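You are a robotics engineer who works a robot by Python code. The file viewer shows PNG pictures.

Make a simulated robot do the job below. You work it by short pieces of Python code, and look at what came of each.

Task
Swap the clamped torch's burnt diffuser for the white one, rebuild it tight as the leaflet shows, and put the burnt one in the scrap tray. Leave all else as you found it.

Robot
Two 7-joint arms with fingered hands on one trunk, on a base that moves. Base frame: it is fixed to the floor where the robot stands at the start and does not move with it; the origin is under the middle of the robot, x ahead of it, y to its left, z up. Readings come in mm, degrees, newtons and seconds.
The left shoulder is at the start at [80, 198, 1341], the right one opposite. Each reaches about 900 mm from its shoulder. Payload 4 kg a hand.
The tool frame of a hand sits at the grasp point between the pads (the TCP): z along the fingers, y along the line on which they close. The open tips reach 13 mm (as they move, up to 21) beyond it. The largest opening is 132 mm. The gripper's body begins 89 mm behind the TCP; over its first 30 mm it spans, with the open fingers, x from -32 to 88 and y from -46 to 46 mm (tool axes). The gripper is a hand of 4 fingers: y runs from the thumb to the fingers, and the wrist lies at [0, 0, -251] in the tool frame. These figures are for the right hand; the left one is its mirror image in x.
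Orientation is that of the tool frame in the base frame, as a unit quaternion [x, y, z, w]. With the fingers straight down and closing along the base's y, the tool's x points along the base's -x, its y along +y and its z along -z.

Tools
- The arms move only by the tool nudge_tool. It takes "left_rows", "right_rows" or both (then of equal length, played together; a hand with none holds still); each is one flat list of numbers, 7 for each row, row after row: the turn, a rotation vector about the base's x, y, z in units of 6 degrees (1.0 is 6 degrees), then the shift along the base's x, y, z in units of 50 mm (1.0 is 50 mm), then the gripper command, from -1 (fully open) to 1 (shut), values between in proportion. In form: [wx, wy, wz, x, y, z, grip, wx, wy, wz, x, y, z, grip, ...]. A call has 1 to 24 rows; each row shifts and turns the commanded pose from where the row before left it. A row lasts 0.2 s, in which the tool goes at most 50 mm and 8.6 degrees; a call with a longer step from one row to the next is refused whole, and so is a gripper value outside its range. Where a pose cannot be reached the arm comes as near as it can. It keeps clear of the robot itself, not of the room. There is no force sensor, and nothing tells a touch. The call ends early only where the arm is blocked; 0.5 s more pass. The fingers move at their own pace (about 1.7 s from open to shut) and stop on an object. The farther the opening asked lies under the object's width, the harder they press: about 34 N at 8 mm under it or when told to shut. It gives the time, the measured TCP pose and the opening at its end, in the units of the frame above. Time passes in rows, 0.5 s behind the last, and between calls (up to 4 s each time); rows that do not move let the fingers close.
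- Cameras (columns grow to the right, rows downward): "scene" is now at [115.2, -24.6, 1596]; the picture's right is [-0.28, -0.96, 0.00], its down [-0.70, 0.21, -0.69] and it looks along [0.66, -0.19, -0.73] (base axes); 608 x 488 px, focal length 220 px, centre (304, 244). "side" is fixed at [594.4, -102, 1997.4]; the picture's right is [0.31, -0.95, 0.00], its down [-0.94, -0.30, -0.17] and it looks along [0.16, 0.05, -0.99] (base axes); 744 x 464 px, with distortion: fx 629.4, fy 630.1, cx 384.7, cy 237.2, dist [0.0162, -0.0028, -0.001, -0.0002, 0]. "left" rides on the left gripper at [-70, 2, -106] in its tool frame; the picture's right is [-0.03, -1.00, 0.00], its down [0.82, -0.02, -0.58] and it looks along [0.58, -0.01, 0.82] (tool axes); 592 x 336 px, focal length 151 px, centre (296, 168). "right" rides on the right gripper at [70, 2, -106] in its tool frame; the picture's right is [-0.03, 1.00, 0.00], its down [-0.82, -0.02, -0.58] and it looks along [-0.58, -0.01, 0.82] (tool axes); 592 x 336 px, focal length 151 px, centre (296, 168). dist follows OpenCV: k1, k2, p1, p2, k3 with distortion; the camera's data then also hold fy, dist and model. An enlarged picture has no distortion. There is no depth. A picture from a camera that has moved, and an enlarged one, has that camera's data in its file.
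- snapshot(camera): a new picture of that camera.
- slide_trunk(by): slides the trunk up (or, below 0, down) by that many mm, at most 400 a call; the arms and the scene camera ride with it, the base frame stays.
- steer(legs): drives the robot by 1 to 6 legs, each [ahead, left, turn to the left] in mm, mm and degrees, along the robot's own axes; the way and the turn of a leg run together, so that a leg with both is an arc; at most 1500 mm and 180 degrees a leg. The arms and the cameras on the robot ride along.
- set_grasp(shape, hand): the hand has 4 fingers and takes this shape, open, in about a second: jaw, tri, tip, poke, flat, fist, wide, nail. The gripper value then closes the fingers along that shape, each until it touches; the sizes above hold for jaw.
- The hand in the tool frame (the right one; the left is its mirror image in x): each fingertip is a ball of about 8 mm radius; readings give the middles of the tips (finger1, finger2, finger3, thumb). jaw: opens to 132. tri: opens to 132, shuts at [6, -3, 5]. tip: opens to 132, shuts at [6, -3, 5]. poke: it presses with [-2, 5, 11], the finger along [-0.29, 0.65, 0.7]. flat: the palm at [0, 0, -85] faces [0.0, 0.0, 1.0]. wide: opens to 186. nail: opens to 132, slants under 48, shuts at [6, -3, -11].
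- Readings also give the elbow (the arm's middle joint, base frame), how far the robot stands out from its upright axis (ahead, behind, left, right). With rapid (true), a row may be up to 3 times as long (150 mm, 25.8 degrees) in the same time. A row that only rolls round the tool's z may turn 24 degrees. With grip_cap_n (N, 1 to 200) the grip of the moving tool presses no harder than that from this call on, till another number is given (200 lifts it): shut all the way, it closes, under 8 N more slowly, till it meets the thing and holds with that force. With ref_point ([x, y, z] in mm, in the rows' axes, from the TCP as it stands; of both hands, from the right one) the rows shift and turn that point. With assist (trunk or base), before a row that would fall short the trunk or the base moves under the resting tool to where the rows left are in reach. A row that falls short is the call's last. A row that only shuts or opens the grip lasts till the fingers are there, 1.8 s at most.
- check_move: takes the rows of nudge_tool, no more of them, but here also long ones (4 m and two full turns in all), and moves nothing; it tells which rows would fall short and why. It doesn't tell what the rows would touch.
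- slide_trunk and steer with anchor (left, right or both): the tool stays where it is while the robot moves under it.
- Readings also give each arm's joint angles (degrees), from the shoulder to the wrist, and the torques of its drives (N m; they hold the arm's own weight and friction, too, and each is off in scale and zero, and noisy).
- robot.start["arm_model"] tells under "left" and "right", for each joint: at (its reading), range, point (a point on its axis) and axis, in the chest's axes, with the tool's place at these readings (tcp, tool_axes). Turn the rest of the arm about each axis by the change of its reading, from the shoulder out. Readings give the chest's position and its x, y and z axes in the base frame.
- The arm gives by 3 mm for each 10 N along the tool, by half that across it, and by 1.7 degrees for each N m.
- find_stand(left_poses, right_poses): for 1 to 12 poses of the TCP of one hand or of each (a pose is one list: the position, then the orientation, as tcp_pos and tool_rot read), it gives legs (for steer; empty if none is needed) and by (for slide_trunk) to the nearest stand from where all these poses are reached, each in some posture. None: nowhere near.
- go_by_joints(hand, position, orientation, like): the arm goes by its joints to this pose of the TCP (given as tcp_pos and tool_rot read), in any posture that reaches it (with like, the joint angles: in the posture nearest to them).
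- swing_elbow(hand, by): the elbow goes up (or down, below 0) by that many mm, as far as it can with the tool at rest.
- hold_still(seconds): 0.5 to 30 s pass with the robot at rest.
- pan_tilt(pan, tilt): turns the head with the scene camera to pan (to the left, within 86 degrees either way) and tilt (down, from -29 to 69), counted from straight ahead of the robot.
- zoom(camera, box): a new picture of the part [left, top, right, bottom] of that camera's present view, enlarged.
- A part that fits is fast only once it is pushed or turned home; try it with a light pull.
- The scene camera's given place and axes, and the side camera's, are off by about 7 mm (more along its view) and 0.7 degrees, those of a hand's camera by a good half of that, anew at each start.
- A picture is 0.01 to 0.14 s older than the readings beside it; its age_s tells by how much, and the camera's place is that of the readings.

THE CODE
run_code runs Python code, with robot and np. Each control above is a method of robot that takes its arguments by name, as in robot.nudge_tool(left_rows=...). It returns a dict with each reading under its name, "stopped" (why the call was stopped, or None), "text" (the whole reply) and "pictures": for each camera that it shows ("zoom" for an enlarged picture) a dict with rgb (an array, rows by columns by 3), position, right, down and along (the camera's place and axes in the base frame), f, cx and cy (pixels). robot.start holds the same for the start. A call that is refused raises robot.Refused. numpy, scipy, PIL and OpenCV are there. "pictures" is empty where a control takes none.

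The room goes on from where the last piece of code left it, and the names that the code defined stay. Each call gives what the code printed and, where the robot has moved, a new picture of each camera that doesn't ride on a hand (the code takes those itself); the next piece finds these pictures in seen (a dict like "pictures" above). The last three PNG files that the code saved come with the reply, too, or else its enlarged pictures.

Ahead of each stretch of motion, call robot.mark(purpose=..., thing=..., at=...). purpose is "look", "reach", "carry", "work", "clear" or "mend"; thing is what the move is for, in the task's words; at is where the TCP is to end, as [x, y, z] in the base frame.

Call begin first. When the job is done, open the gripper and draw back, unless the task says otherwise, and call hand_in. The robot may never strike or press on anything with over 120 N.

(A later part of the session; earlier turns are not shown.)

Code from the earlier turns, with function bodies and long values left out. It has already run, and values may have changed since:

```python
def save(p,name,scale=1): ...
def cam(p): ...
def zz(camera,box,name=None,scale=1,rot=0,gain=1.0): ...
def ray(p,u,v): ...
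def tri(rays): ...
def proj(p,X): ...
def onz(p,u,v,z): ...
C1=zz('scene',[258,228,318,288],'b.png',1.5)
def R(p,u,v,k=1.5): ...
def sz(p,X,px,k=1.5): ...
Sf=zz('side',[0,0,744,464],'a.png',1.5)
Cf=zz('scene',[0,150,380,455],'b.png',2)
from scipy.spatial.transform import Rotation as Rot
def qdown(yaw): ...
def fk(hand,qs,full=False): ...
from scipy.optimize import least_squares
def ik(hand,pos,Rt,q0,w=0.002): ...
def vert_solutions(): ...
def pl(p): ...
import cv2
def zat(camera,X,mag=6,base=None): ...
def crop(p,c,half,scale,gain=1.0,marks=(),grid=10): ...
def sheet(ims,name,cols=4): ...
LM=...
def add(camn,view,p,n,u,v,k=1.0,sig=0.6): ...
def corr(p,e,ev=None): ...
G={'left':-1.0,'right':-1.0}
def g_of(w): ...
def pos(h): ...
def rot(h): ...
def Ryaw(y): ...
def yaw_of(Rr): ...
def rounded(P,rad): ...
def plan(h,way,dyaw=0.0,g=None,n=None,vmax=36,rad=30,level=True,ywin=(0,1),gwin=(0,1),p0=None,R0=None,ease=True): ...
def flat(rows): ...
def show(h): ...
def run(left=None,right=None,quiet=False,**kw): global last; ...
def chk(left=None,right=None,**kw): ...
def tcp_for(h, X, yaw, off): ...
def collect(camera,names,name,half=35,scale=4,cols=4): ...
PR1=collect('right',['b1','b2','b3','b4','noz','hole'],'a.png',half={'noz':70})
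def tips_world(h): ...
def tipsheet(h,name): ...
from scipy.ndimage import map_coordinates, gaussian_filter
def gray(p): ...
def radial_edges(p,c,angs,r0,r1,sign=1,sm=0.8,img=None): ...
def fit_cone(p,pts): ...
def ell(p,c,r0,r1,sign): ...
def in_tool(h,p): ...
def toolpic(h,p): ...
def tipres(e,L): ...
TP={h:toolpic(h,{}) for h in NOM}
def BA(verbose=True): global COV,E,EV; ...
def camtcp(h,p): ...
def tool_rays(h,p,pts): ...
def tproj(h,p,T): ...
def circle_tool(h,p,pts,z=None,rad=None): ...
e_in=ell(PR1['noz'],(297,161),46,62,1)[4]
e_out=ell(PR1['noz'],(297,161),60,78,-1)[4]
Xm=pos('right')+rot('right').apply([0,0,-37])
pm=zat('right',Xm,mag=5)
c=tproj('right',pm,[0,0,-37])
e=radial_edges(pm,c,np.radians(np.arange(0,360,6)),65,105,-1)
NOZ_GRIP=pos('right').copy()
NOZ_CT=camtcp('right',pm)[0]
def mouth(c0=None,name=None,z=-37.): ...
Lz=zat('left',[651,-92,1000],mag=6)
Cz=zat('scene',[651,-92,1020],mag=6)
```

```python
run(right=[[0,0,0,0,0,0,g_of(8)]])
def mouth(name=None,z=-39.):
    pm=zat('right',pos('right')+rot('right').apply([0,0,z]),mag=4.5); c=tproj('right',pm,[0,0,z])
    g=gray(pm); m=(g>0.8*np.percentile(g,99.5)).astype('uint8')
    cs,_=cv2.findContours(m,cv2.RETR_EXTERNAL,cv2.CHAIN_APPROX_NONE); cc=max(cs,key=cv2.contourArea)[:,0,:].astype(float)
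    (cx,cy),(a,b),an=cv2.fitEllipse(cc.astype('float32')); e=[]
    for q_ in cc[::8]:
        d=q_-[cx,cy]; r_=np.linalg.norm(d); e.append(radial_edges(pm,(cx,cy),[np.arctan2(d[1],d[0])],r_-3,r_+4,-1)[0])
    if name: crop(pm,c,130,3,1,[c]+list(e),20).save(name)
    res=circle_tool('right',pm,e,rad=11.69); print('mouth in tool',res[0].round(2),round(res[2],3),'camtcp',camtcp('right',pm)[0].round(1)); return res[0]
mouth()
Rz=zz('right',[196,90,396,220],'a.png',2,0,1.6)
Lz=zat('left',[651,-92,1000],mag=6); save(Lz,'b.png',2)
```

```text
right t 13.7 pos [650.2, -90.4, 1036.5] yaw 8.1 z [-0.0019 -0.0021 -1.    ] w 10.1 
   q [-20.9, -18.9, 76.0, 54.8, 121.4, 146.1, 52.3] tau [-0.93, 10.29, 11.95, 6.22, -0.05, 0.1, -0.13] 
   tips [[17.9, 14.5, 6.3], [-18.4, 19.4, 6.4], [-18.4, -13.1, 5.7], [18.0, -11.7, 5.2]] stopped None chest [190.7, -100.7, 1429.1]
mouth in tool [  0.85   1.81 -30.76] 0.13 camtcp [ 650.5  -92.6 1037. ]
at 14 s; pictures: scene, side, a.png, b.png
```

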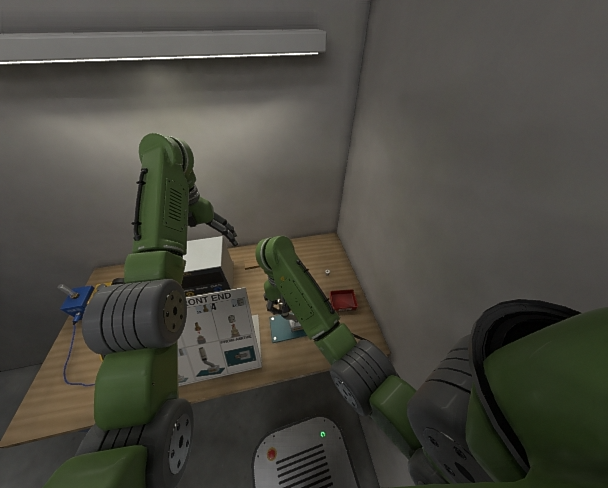

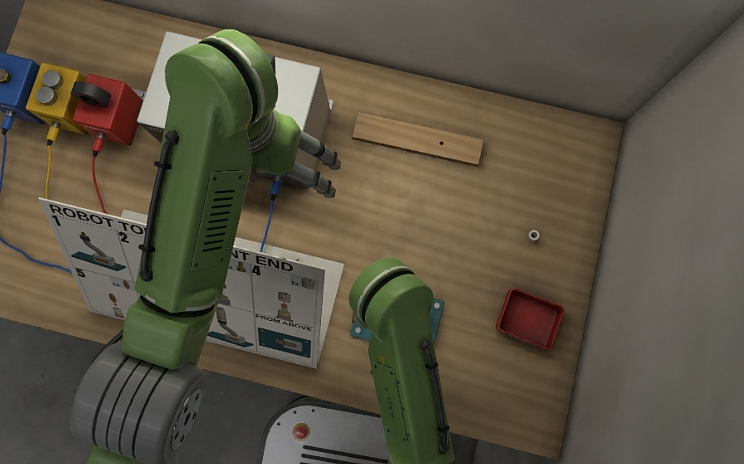

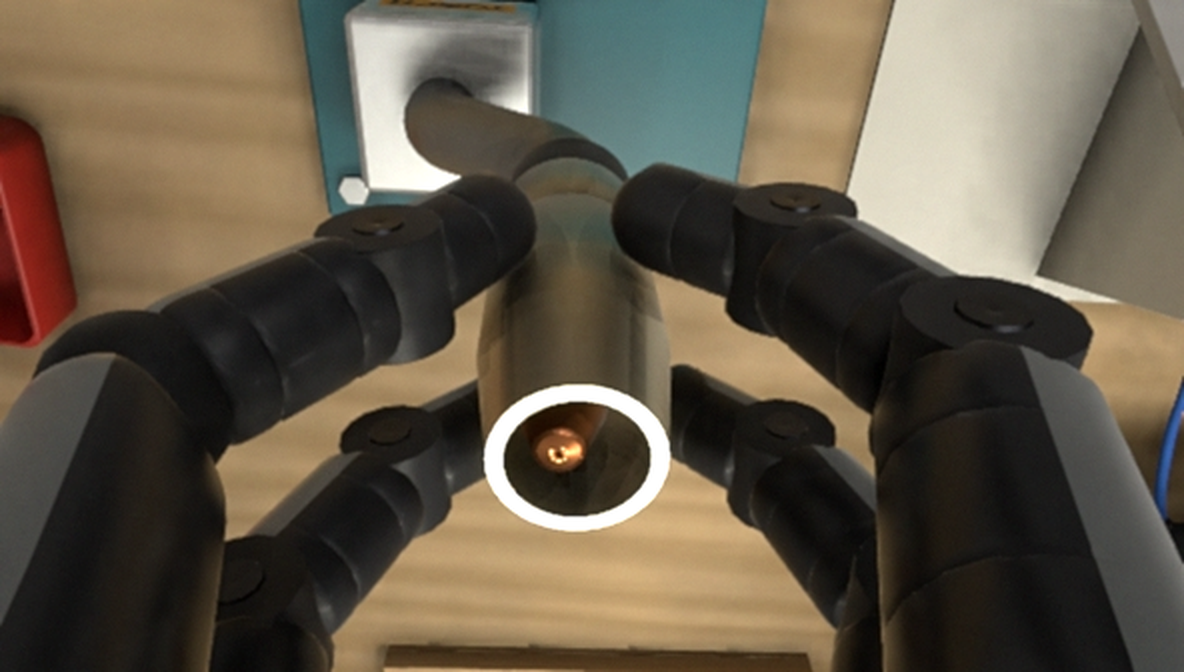

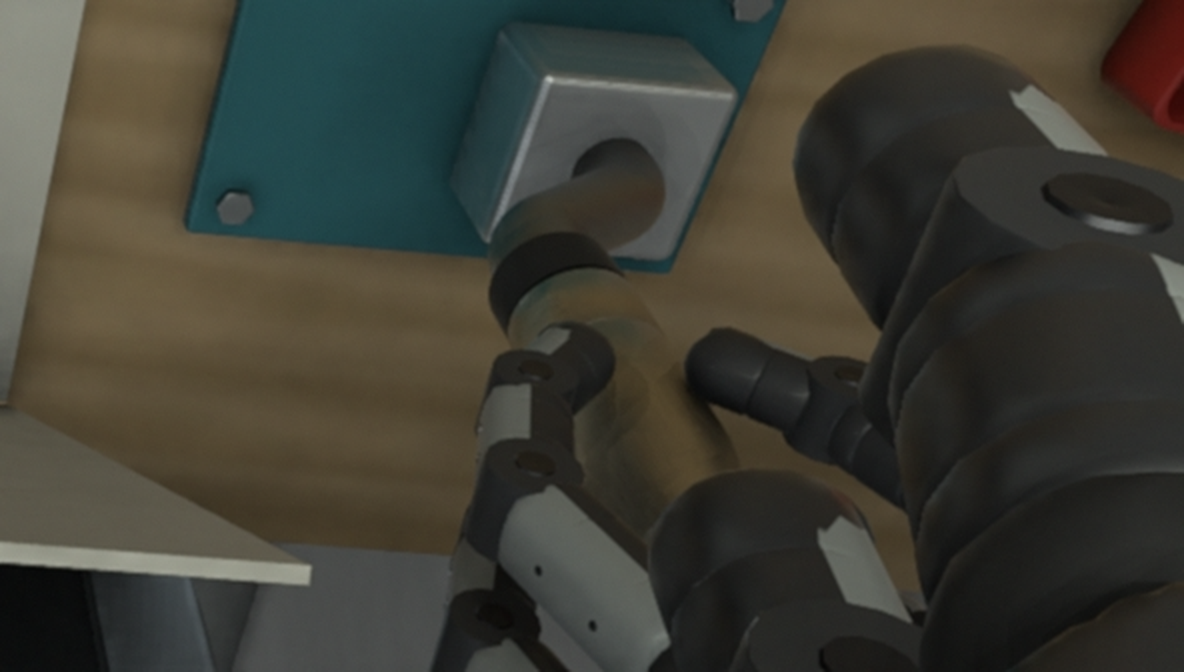

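```python
run(right=[[0,0,0,0,0,0,1.0]],grip_cap_n=10)
mouth(z=-31)
Rz=zz('right',[196,90,396,220],'a.png',2,0,1.6)
# nozzle length from the first scene picture
pc=corr(C1,E['scene'],EV['c0'])
ims=[]
mk=[]
for z,rad in [(977,15),(967,15),(1038,15)]:
    mk+=[proj(pc,[LM['noz'][0]+rad*np.cos(t),LM['noz'][1]+rad*np.sin(t),z]) for t in np.linspace(np.pi/2,3*np.pi/2,9)]
crop(C1,(245,150),(70,110),4,1.3,mk,20).save('b.png')
for dz in (86,90,94,98): 
    print(dz); chk(right=[[0,0,0,0,0,dz/100,1.0]]*2)
```

```text
right t 14.4 pos [650.2, -90.7, 1036.3] yaw 8.1 z [-0.0019 -0.0021 -1.    ] w 7.4 
   q [-20.9, -19.0, 76.1, 54.8, 121.4, 146.1, 52.2] tau [-0.97, 10.3, 12.72, 7.39, -0.17, 0.02, -0.09] 
   tips [[18.2, 9.5, 4.1], [-17.8, 10.0, 3.4], [-18.2, -7.1, 4.5], [18.3, -9.1, 3.5]] stopped None chest [191.1, -100.8, 1429.0]
mouth in tool [  2.15   2.39 -32.08] 0.169 camtcp [ 650.5  -93.  1036.8]
86
every row is in reach
right fingertips at the last pose, as now bent (base frame): [[631.0, -84.0, 1119.0], [666.0, -78.0, 1119.0], [669.0, -96.0, 1119.0], [634.0, -102.0, 1119.0]]
90
right hand would fall short: row 2 (row 2: joint 3, 6 at its end (1 is at the shoulder); short by 4.0 mm and 0.0 degrees; no clear posture reaches the last pose from here; it does with the base -71.0 mm ahead and 71.0 to the left; it does with the tool turned by [15.0, 2.0, 0.0] degrees about the base axes; with assist the robot looks for a place from which the rows are in reach)
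right fingertips at the last pose, as now bent (base frame): [[631.0, -84.0, 1123.0], [666.0, -78.0, 1123.0], [669.0, -96.0, 1123.0], [634.0, -102.0, 1123.0]]
94
right hand would fall short: row 2 (row 2: joint 3, 6 at its end (1 is at the shoulder); short by 8.0 mm and 0.0 degrees; no clear posture reaches the last pose from here; it does with the base -71.0 mm ahead and 71.0 to the left; it does with the tool turned by [15.0, 2.0, 0.0] degrees about the base axes; with assist the robot looks for a place from which the rows are in reach)
right fingertips at the last pose, as now bent (base frame): [[631.0, -84.0, 1127.0], [666.0, -78.0, 1127.0], [669.0, -96.0, 1127.0], [634.0, -102.0, 1127.0]]
98
right hand would fall short: row 2 (row 2: joint 3, 6 at its end (1 is at the shoulder); short by 12.0 mm and 0.0 degrees; no clear posture reaches the last pose from here; it does with the base -71.0 mm ahead and 71.0 to the left; it does with the tool turned by [15.0, 2.0, 0.0] degrees about the base axes; with assist the robot looks for a place from which the rows are in reach)
right fingertips at the last pose, as now bent (base frame): [[631.0, -84.0, 1131.0], [666.0, -78.0, 1131.0], [669.0, -96.0, 1131.0], [634.0, -102.0, 1131.0]]
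at 14 s; pictures: scene, side, a.png, b.png
```

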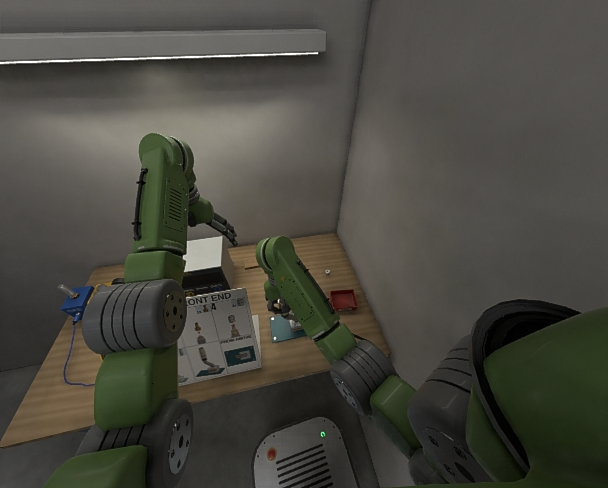

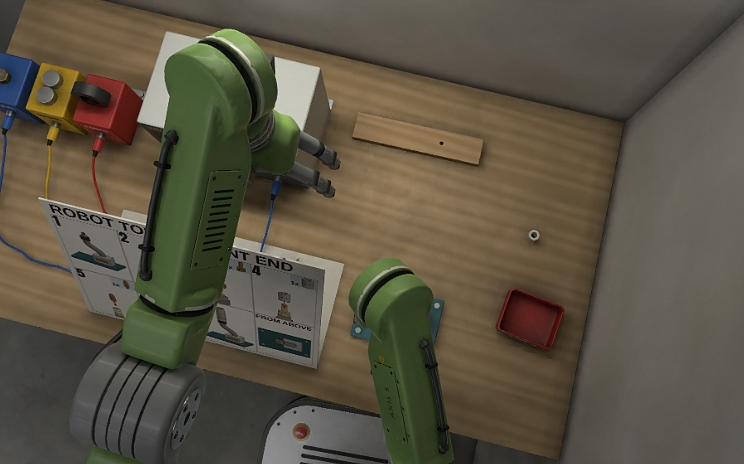

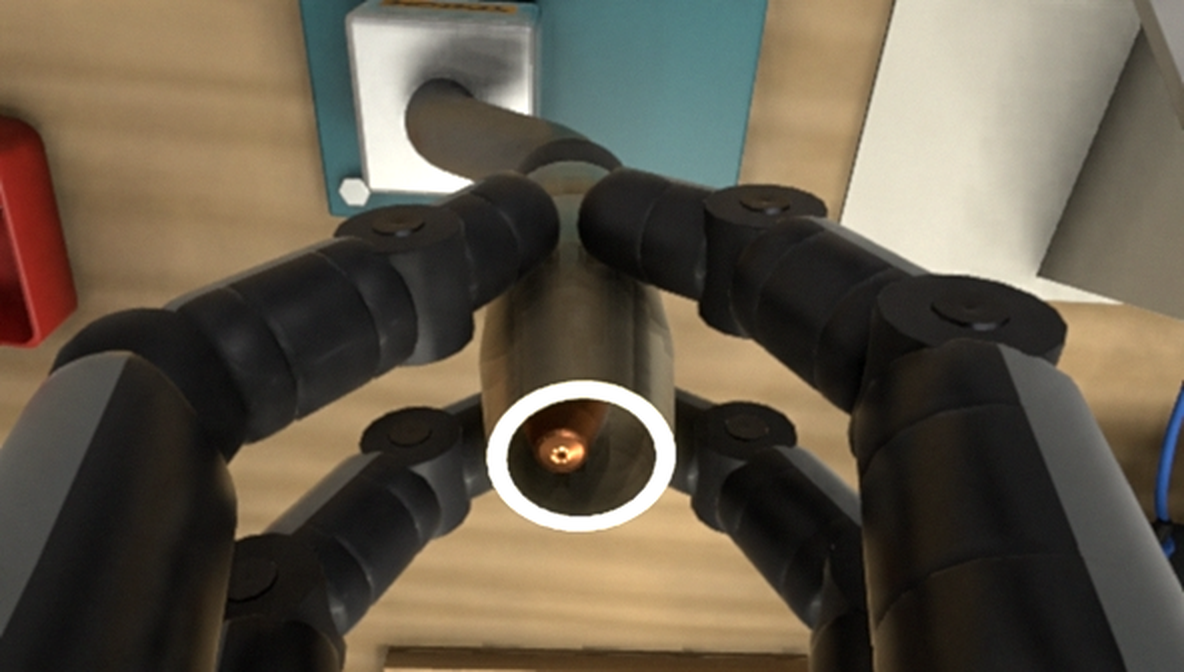

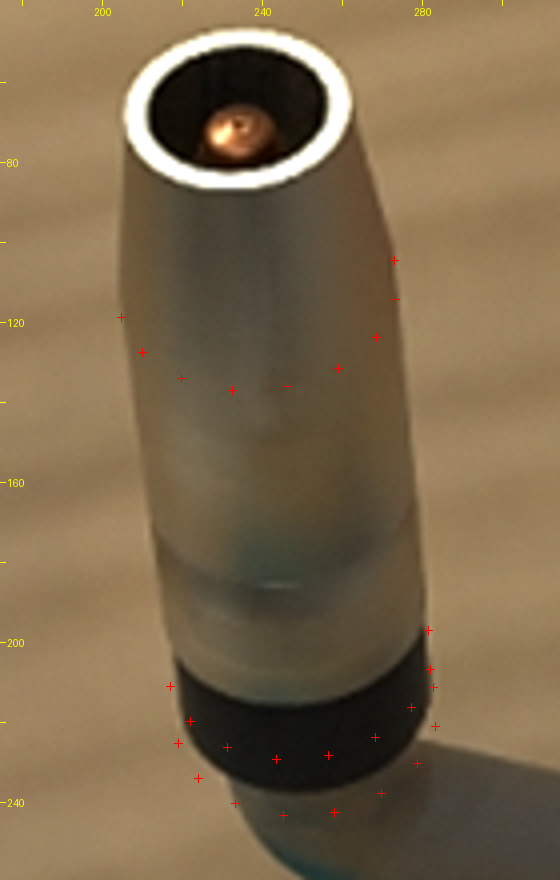

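```python
p0=pos('right')
rows=plan('right',[p0+[0,0,85]],n=8,level=False)
t=chk(right=rows)
robot.mark(purpose='work',thing="torch's nozzle",at=[float(x) for x in p0+[0,0,85]])
run(right=rows)
mouth(z=-32)
Rz=zz('right',[196,70,396,200],'a.png',2,0,1.6)
Lz=zat('left',[651,-92,1030],mag=6); save(Lz,'b.png',2)
Cz=zat('scene',[651,-92,1030],mag=6); save(Cz,'c.png',1.7)
```

```text
every row is in reach
right fingertips at the last pose, as now bent (base frame): [[631.0, -84.0, 1118.0], [666.0, -78.0, 1118.0], [669.0, -96.0, 1118.0], [634.0, -102.0, 1118.0]]
right t 16.5 pos [650.2, -90.5, 1121.7] yaw 8.1 z [-2.e-03 -1.e-04 -1.e+00] w 3.8 
   q [-20.8, -18.9, 95.6, 41.4, 105.6, 164.1, 36.4] tau [-1.43, 11.13, 13.09, 6.68, -0.28, 0.11, -0.04] 
   tips [[17.7, 6.8, 4.4], [-18.4, 8.5, 4.1], [-18.4, -6.7, 4.1], [19.1, -6.8, 4.0]] stopped None chest [191.1, -102.1, 1425.4]
mouth in tool [  1.21   0.31 -31.7 ] 0.068 camtcp [ 651.5  -91.1 1122.2]
at 16 s; pictures: scene, side, a.png, b.png, c.png
```

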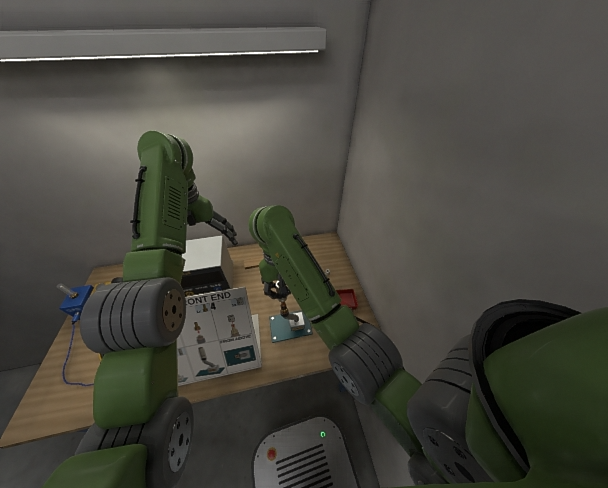

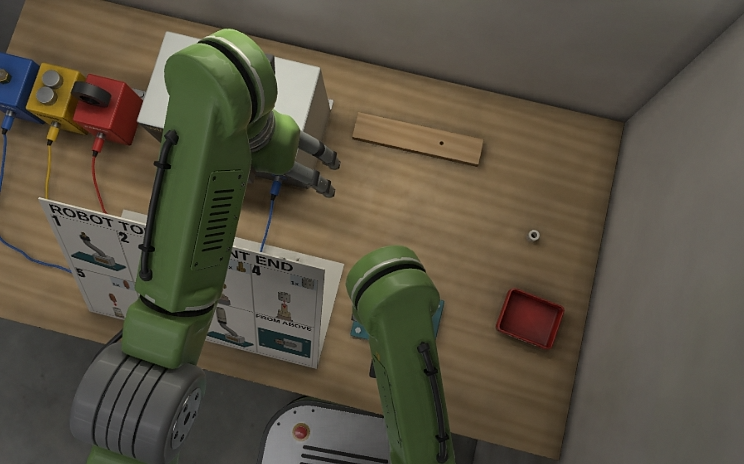

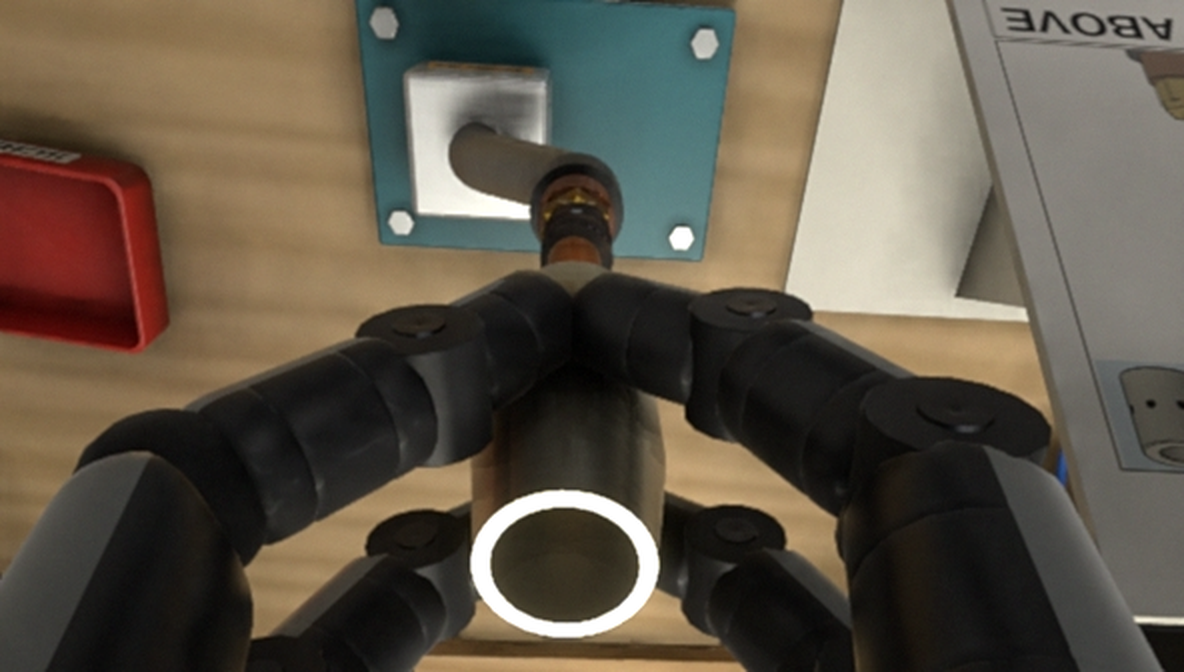

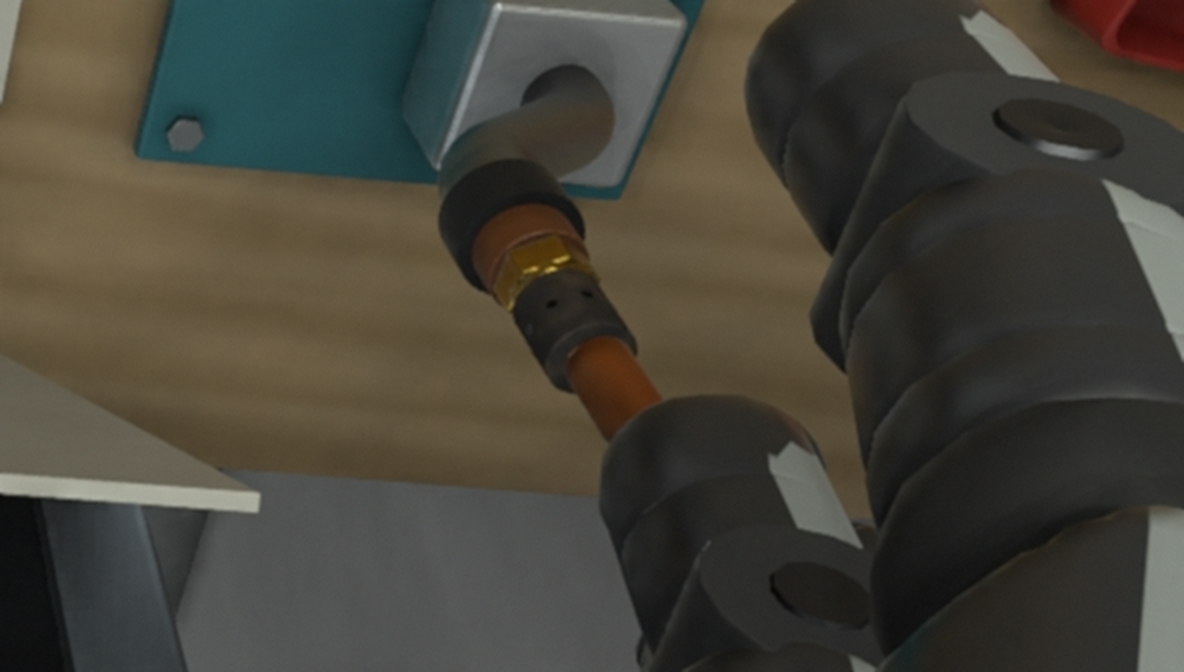

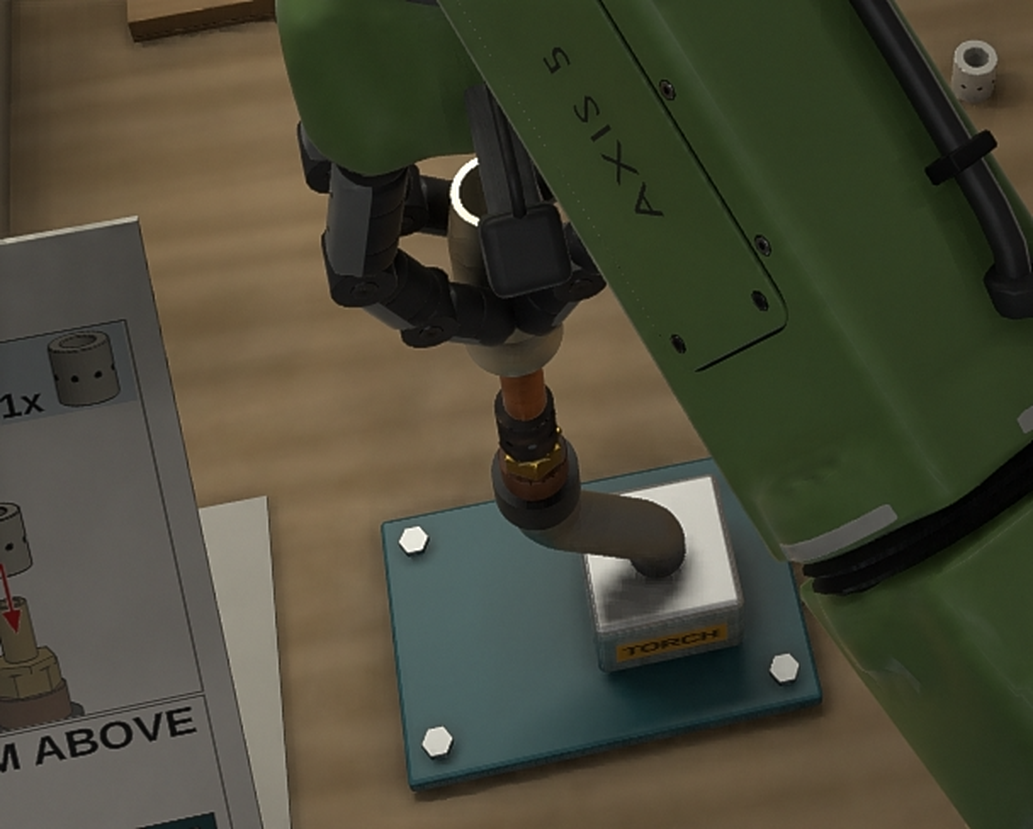

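```python
AX=np.array([650.8,-91.8])
def ring(pc,z,rad,c=None,a0=0,a1=360,n=13):
    c=AX if c is None else c
    return [proj(pc,[c[0]+rad*np.cos(t),c[1]+rad*np.sin(t),z]) for t in np.radians(np.linspace(a0,a1,n))]
pc=corr(Cz,E['scene']); mk=ring(pc,1074,14.7,a0=90,a1=270,n=7)+ring(pc,1032,10,a0=90,a1=270,n=7)+ring(pc,1010,10,a0=90,a1=270,n=7)+ring(pc,986.5,14,a0=90,a1=270,n=7)
crop(Cz,(307,250),(50,70),7,1.6,mk,10).save('a.png')
pc=corr(Lz,E['left']); mk=ring(pc,1032,10,a0=-50,a1=130,n=7)+ring(pc,1010,10,a0=-50,a1=130,n=7)+ring(pc,986.5,14,a0=-50,a1=130,n=7)
crop(Lz,(280,150),(70,75),6,1.6,mk,10).save('b.png')
```

```text
at 16 s; pictures: a.png, b.png
```

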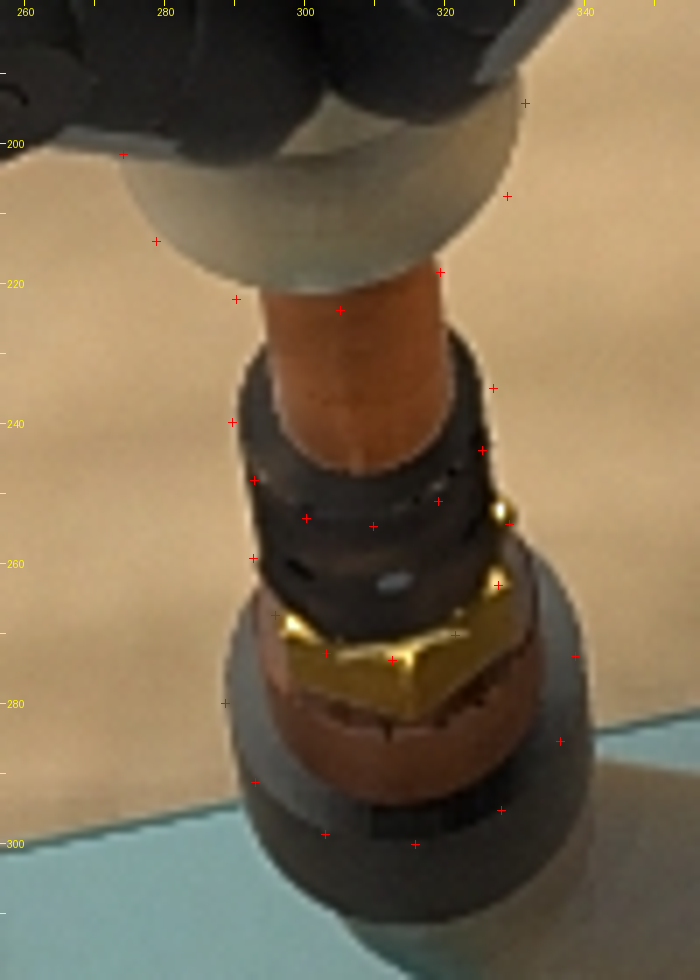

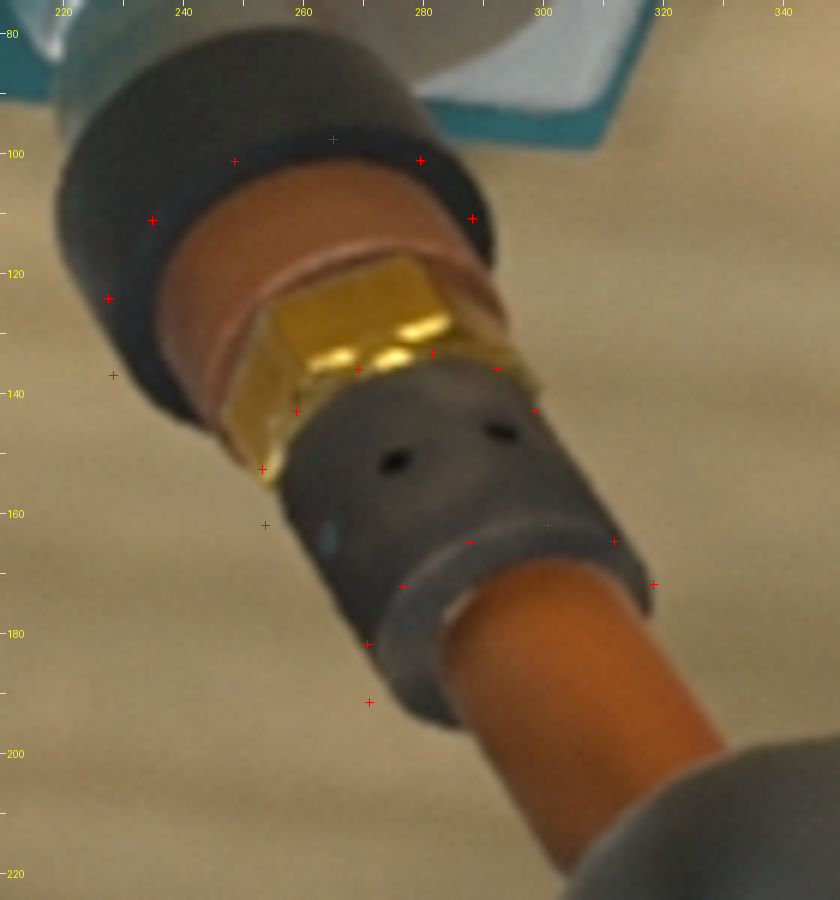

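```python
PR2=collect('right',['b1','b2','b3','b4'],'c.png')
Rleaf=robot.snapshot(camera='right')['pictures']['right']
p0=pos('right'); PARK=np.array([790,-170.])
rows=plan('right',[[PARK[0],PARK[1],p0[2]+2],[PARK[0],PARK[1],912]],rad=110,vmax=34,level=False); print(len(rows))
t=chk(right=rows)
if 'short' not in t:
    robot.mark(purpose='carry',thing="torch's nozzle",at=[790,-170,907])
    run(right=rows)
    mouth(z=-32)
    Lz=zat('left',[790,-170,880],mag=6); save(Lz,'a.png',2)
    Rz=zz('right',[196,70,396,200],'b.png',2,0,1.6)
```

```text
15
every row is in reach
right fingertips at the last pose, as now bent (base frame): [[771.0, -165.0, 908.0], [806.0, -158.0, 908.0], [809.0, -174.0, 908.0], [772.0, -178.0, 908.0]]
right t 20.5 pos [790.8, -168.3, 913.1] yaw 8.1 z [-0.0019 -0.0021 -1.    ] w 3.4 
   q [-5.3, 15.2, 38.4, 38.0, 143.6, 111.7, 58.9] tau [-1.23, 16.54, 12.46, 7.03, -0.25, 0.12, -0.06] 
   tips [[17.7, 6.8, 4.4], [-17.3, 8.5, 3.7], [-18.4, -6.7, 4.1], [19.1, -6.8, 4.0]] stopped None chest [192.4, -101.5, 1425.4]
mouth in tool [ 18.18   4.81 -68.45] 3.512 camtcp [ 790.7 -168.7  912.1]
at 21 s; pictures: scene, side, c.png, a.png, b.png
```

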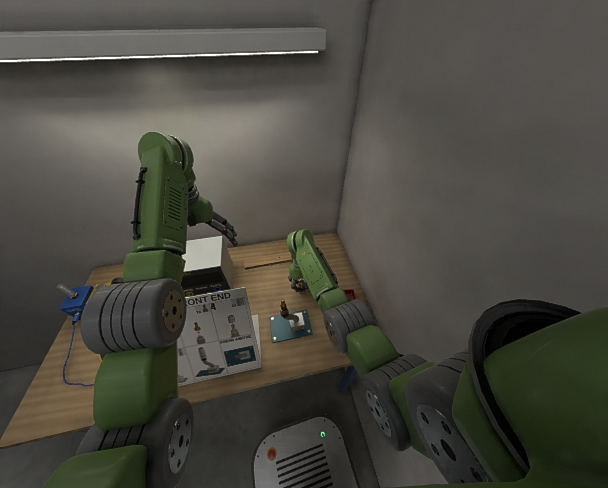

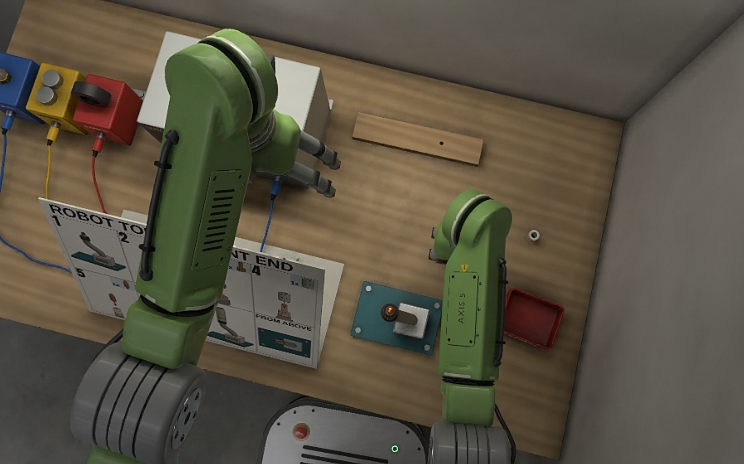

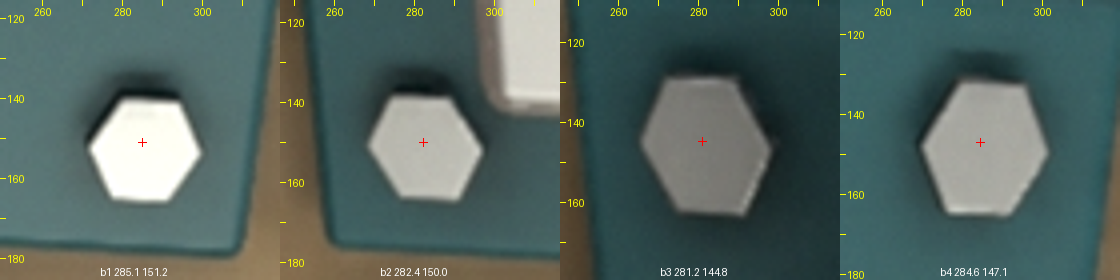

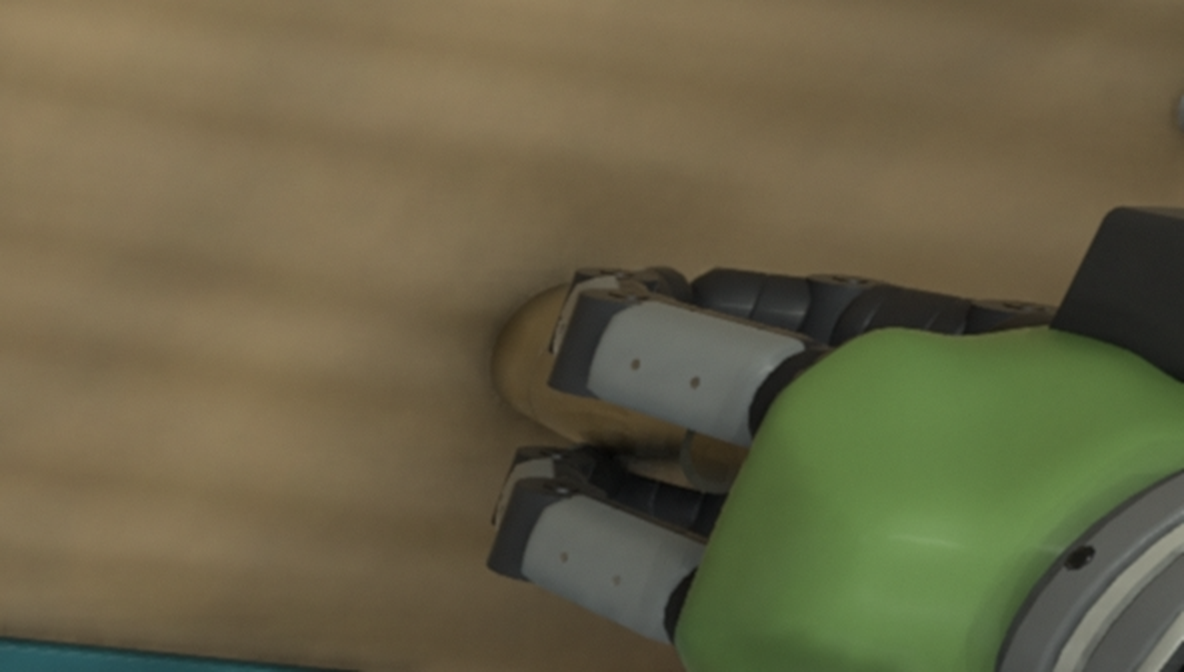

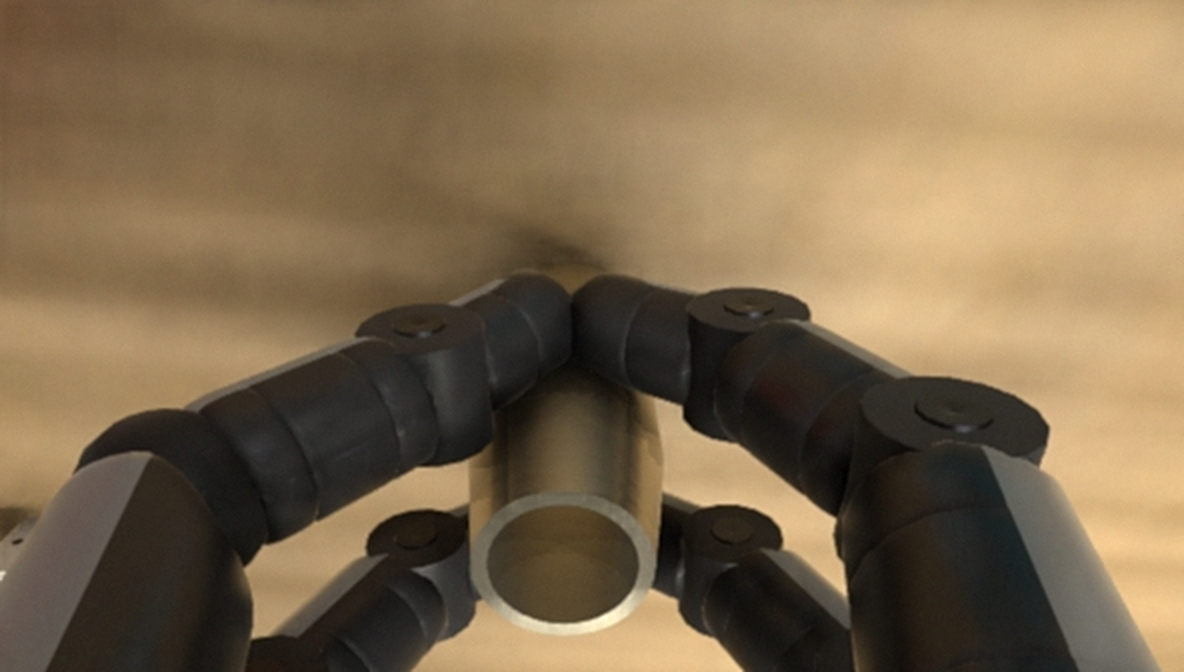

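```python
def ell_edges(p,c,a,b,w=5,sign=0,angs=range(0,360,6),img=None,sm=0.8):
    g=gaussian_filter(gray(p) if img is None else img,sm); out=[]
    for t in np.radians(list(angs)):
        q_=np.array([a*np.cos(t),b*np.sin(t)]); n=np.array([np.cos(t)/a,np.sin(t)/b]); n/=np.linalg.norm(n)
        ss=np.arange(-w,w,.25); pts=np.array(c)+q_+ss[:,None]*n
        v=map_coordinates(g,[pts[:,1],pts[:,0]],order=1,mode='nearest'); dv=np.gradient(v); dv=np.abs(dv) if sign==0 else dv*sign
        out.append(pts[np.argmax(dv)])
    return np.array(out)
def ring_edges(h,p,T,rad,w=6,sign=0,angs=range(0,360,6),img=None,sm=0.8):
    g=gaussian_filter(gray(p) if img is None else img,sm); out=[]
    for t in np.radians(list(angs)):
        f=lambda t_,r_: tproj(h,p,np.array(T)+[r_*np.cos(t_),r_*np.sin(t_),0])
        q_=f(t,rad); tg=f(t+.01,rad)-f(t-.01,rad); n=np.array([tg[1],-tg[0]]); n/=np.linalg.norm(n)
        if n@(f(t,rad+.1)-q_)<0: n=-n
        ss=np.arange(-w,w,.25); pts=q_+ss[:,None]*n
        v=map_coordinates(g,[pts[:,1],pts[:,0]],order=1,mode='nearest'); dv=np.gradient(v); dv=np.abs(dv) if sign==0 else dv*sign
        out.append(pts[np.argmax(dv)])
    return np.array(out)
def ringfit(h,T,rad,sign,mag=5,w=10,name=None,angs=range(0,360,6),fixz=False,p=None,half=120,gain=1.3,imgf=None):
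    p=p or zat(h,pos(h)+rot(h).apply(T),mag=mag); T=np.array(T,float); img=imgf(p) if imgf else None
    for ww in (w,max(3,w/2),3):
        e=ring_edges(h,p,T,rad,ww,sign,angs,img)
        T,r_,sd=circle_tool(h,p,e,z=T[2]) if fixz else circle_tool(h,p,e,rad=rad)
    if name: crop(p,tproj(h,p,T),half,max(1,360//half),gain,list(e),20).save(name)
    print('ring in tool',T.round(2),'r',round(r_,2),'sd',round(sd,3),'camtcp',camtcp(h,p)[0].round(1)); return T,p
T,_=ringfit('right',[1.2,.3,-31.7],9.55,1)
run(right=[[0,0,0,0,0,-2.5/50,1.0],[0,0,0,0,0,-2.5/50,1.0],[0,0,0,0,0,-1.5/50,1.0]])
T,_=ringfit('right',T,9.55,1,name='a.png')
```

```text
ring in tool [  1.73   0.14 -32.2 ] r 9.55 sd 0.056 camtcp [ 790.7 -168.7  912.1]
right t 21.4 pos [789.0, -169.3, 908.9] yaw 8.0 z [ 0.  0. -1.] w 3.7 
   q [-5.1, 15.4, 37.6, 38.0, 144.1, 110.8, 59.2] tau [-1.61, 14.24, 10.26, 5.29, 0.14, 0.13, -0.06] 
   tips [[17.7, 6.8, 4.4], [-17.3, 8.5, 3.7], [-18.4, -6.7, 4.1], [19.1, -6.8, 4.0]] stopped None chest [191.5, -102.9, 1425.6]
ring in tool [  0.93  -0.15 -32.15] r 9.55 sd 0.035 camtcp [ 790.1 -171.4  908.9]
at 21 s; pictures: scene, side, a.png
```

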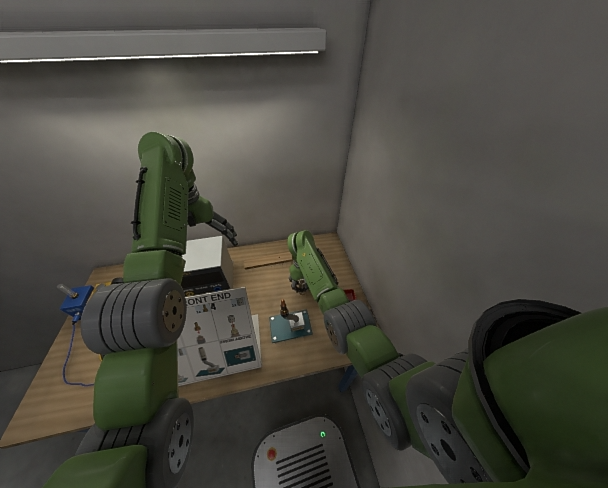

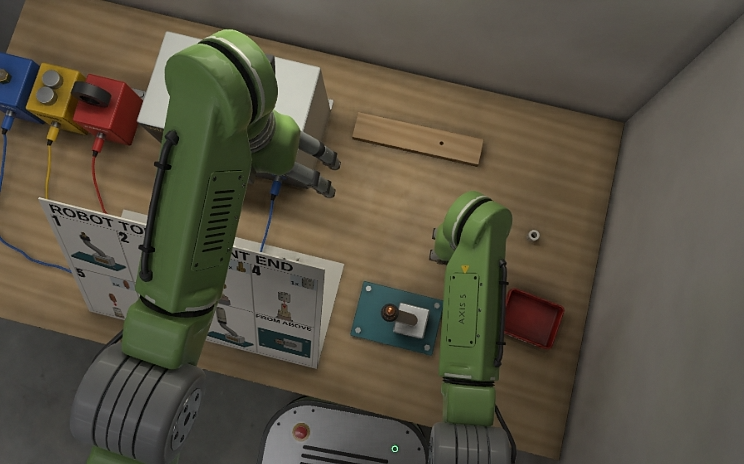

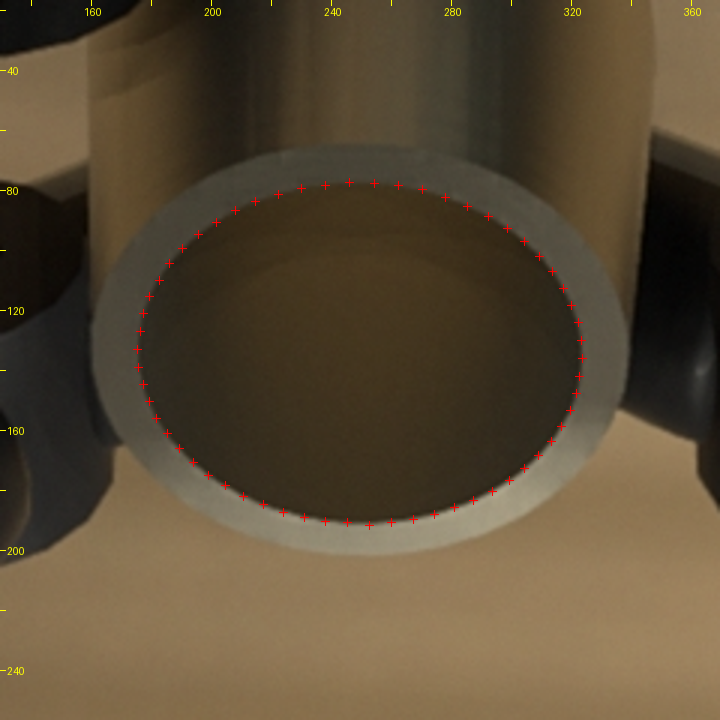

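```python
NOZ_PARK=np.array([789.6,-170.2,908.9])
robot.mark(purpose='clear',thing="torch's nozzle",at=[700,-305,1075])
run(right=[[0,0,0,0,0,0,g_of(40)]])
T,_=ringfit('right',[0.9,0,-34],9.55,1,name='a.png')
Rz=zz('right',[196,70,396,200],'b.png',2,0,1.6)
pcS=corr(Sf,E['side']); pcC=corr(Cf,E['scene'],EV['c1']*0)
Cf0=corr(Cf,E['scene'],EV['c0'])
print('leaf top right',tri([R(pcS,484,401),R(Cf0,782,241,2)]))
print('leaf bottom right',tri([R(pcS,474,549),R(Cf0,847,493,2)]))
for uv in [(836,685),(932,183)]: print('wall',onz(pcS,uv[0]/1.5,uv[1]/1.5,861))
```

```text
right t 22.5 pos [788.8, -171.4, 907.1] yaw 8.0 z [-2.e-03 -1.e-04 -1.e+00] w 41.8 
   q [-5.2, 15.4, 37.3, 38.0, 144.3, 110.5, 59.4] tau [-1.0, 15.96, 11.68, 6.83, -0.18, -0.03, -0.06] 
   tips [[17.8, 29.3, 4.7], [-17.3, 28.0, 5.2], [-17.7, -28.4, 4.9], [18.5, -29.1, 5.2]] stopped None chest [191.8, -102.9, 1425.5]
ring in tool [  0.41  -0.45 -34.93] r 9.55 sd 0.029 camtcp [ 790.3 -171.4  905.5]
leaf top right (array([ 673.73141058,   13.05932451, 1122.54476712]), [0.4359337963525294, 0.43593379635254803])
leaf bottom right (array([526.70354879,   3.28252737, 864.49476038]), [2.3718111435377294, 2.3718111435377476])
wall [ 507.34167392 -445.23434109  861.        ]
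wall [1129.02812413 -403.71088486  861.        ]
at 23 s; pictures: scene, side, a.png, b.png
```

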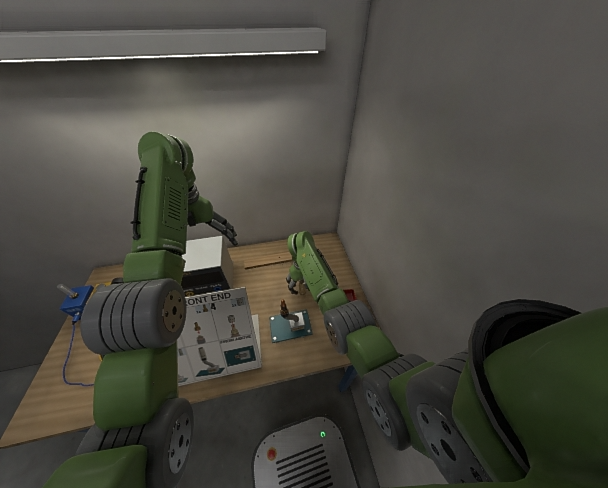

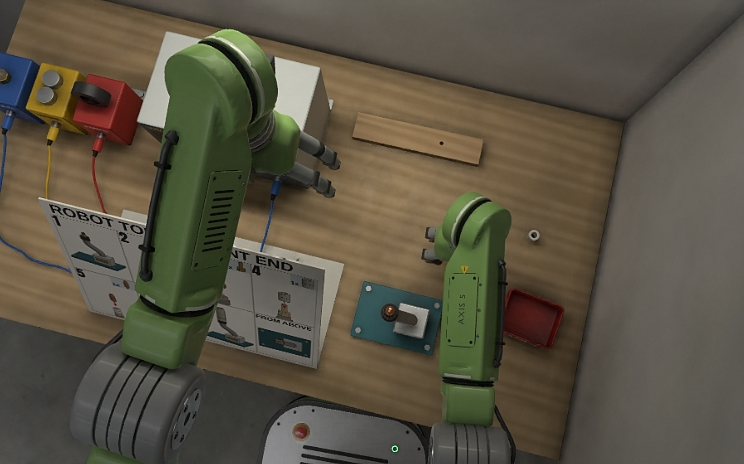

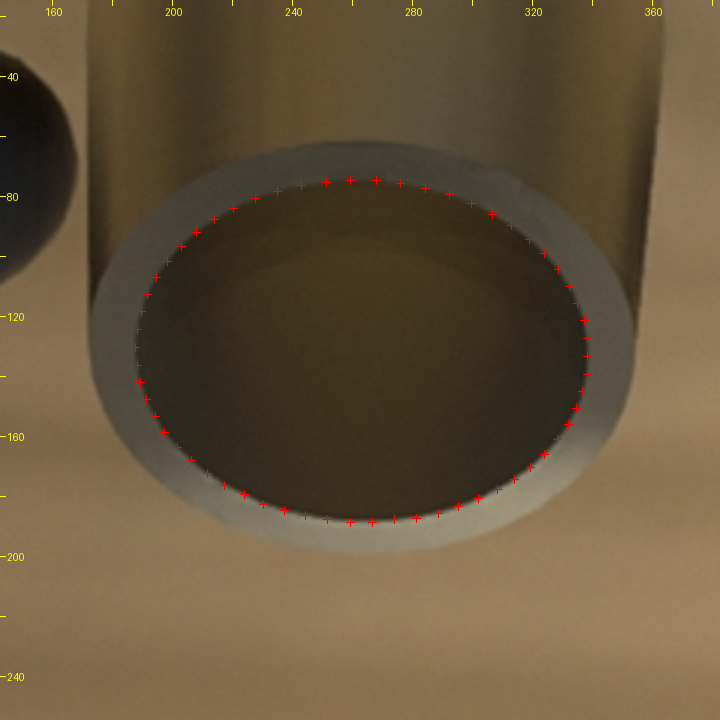

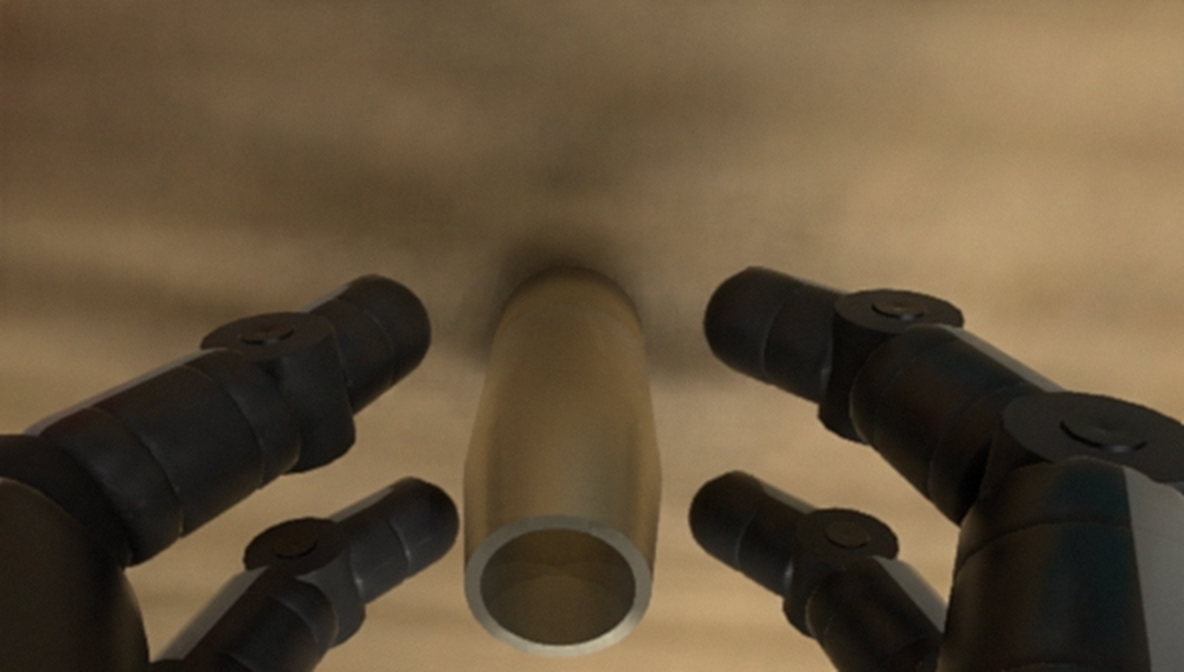

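```python
p0=pos('right')
rr=plan('right',[[p0[0],p0[1],1010],[700,-305,1075]],rad=45,vmax=36,level=False); print(len(rr))
PIN={'left':np.array([-18,0,5.]),'right':np.array([18,0,5.])}
YL0=-22.0
tg=tcp_for('left',[AX[0],AX[1],1088],YL0,PIN['left']); print(tg)
ll=plan('left',[[725,-85,1185],[tg[0]+8,tg[1],1150],tg],dyaw=YL0-yaw_of(rot('left')),g=g_of(40),rad=60,vmax=36,gwin=(0,0.6),ywin=(0,0.8)); print(len(ll))
ll=[[0]*6+[G['left']]]*6+ll
n=len(ll); rr2=rr+[[0]*6+[rr[-1][6]]]*(n-len(rr))
t=chk(left=ll,right=rr2)
# clearance of the left knuckles / tips to the leaflet's right and top edges
def seg_d(P,a,b):
    a,b=np.array(a,float),np.array(b,float); t=np.clip((P-a)@(b-a)/((b-a)@(b-a)),0,1); return np.linalg.norm(P-(a+t[:,None]*(b-a)),axis=1)
def handpts(h):
    s=1 if h=='right' else -1
    return np.array([[x,y,z] for x in(-28,28) for y,z in [(74,-40),(-74,-40),(60,-10),(-60,-10),(45,13),(-45,13),(60,-85),(-60,-85)]]+[[s*88,y,z] for y in(-20,20) for z in(-89,-120)],float)
def sim(h,rows,p=None,Rr=None,ref=None):
    p=pos(h) if p is None else np.array(p,float); Rr=rot(h) if Rr is None else Rr; out=[]
    off=np.zeros(3) if ref is None else Rr.inv().apply(ref)
    for r in rows:
        c=p+Rr.apply(off)+np.array(r[3:6])*50; Rr=Rot.from_rotvec(np.radians(np.array(r[:3])*6))*Rr; p=c-Rr.apply(off); out.append((p,Rr))
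    return out
def leafclear(h,rows,**k):
    return [int(min(seg_d(p+Rr.apply(handpts(h)),[674,13,1123],[527,3,864]).min(),seg_d(p+Rr.apply(handpts(h)),[674,13,1123],[645,420,1125]).min())) for p,Rr in sim(h,rows,**k)]
print(leafclear('left',ll))
```

```text
11
[ 634.11069062  -85.05708132 1093.        ]
13
every row is in reach
left fingertips at the last pose, as now bent (base frame): [[677.0, -24.0, 1088.0], [644.0, -10.0, 1088.0], [588.0, -147.0, 1088.0], [621.0, -161.0, 1088.0]]
right fingertips at the last pose, as now bent (base frame): [[679.0, -277.0, 1069.0], [715.0, -273.0, 1069.0], [723.0, -329.0, 1069.0], [687.0, -335.0, 1069.0]]
[117, 117, 117, 117, 117, 117, 113, 108, 100, 93, 84, 74, 67, 59, 55, 54, 49, 44, 41]
at 23 s; pictures: scene, side
```

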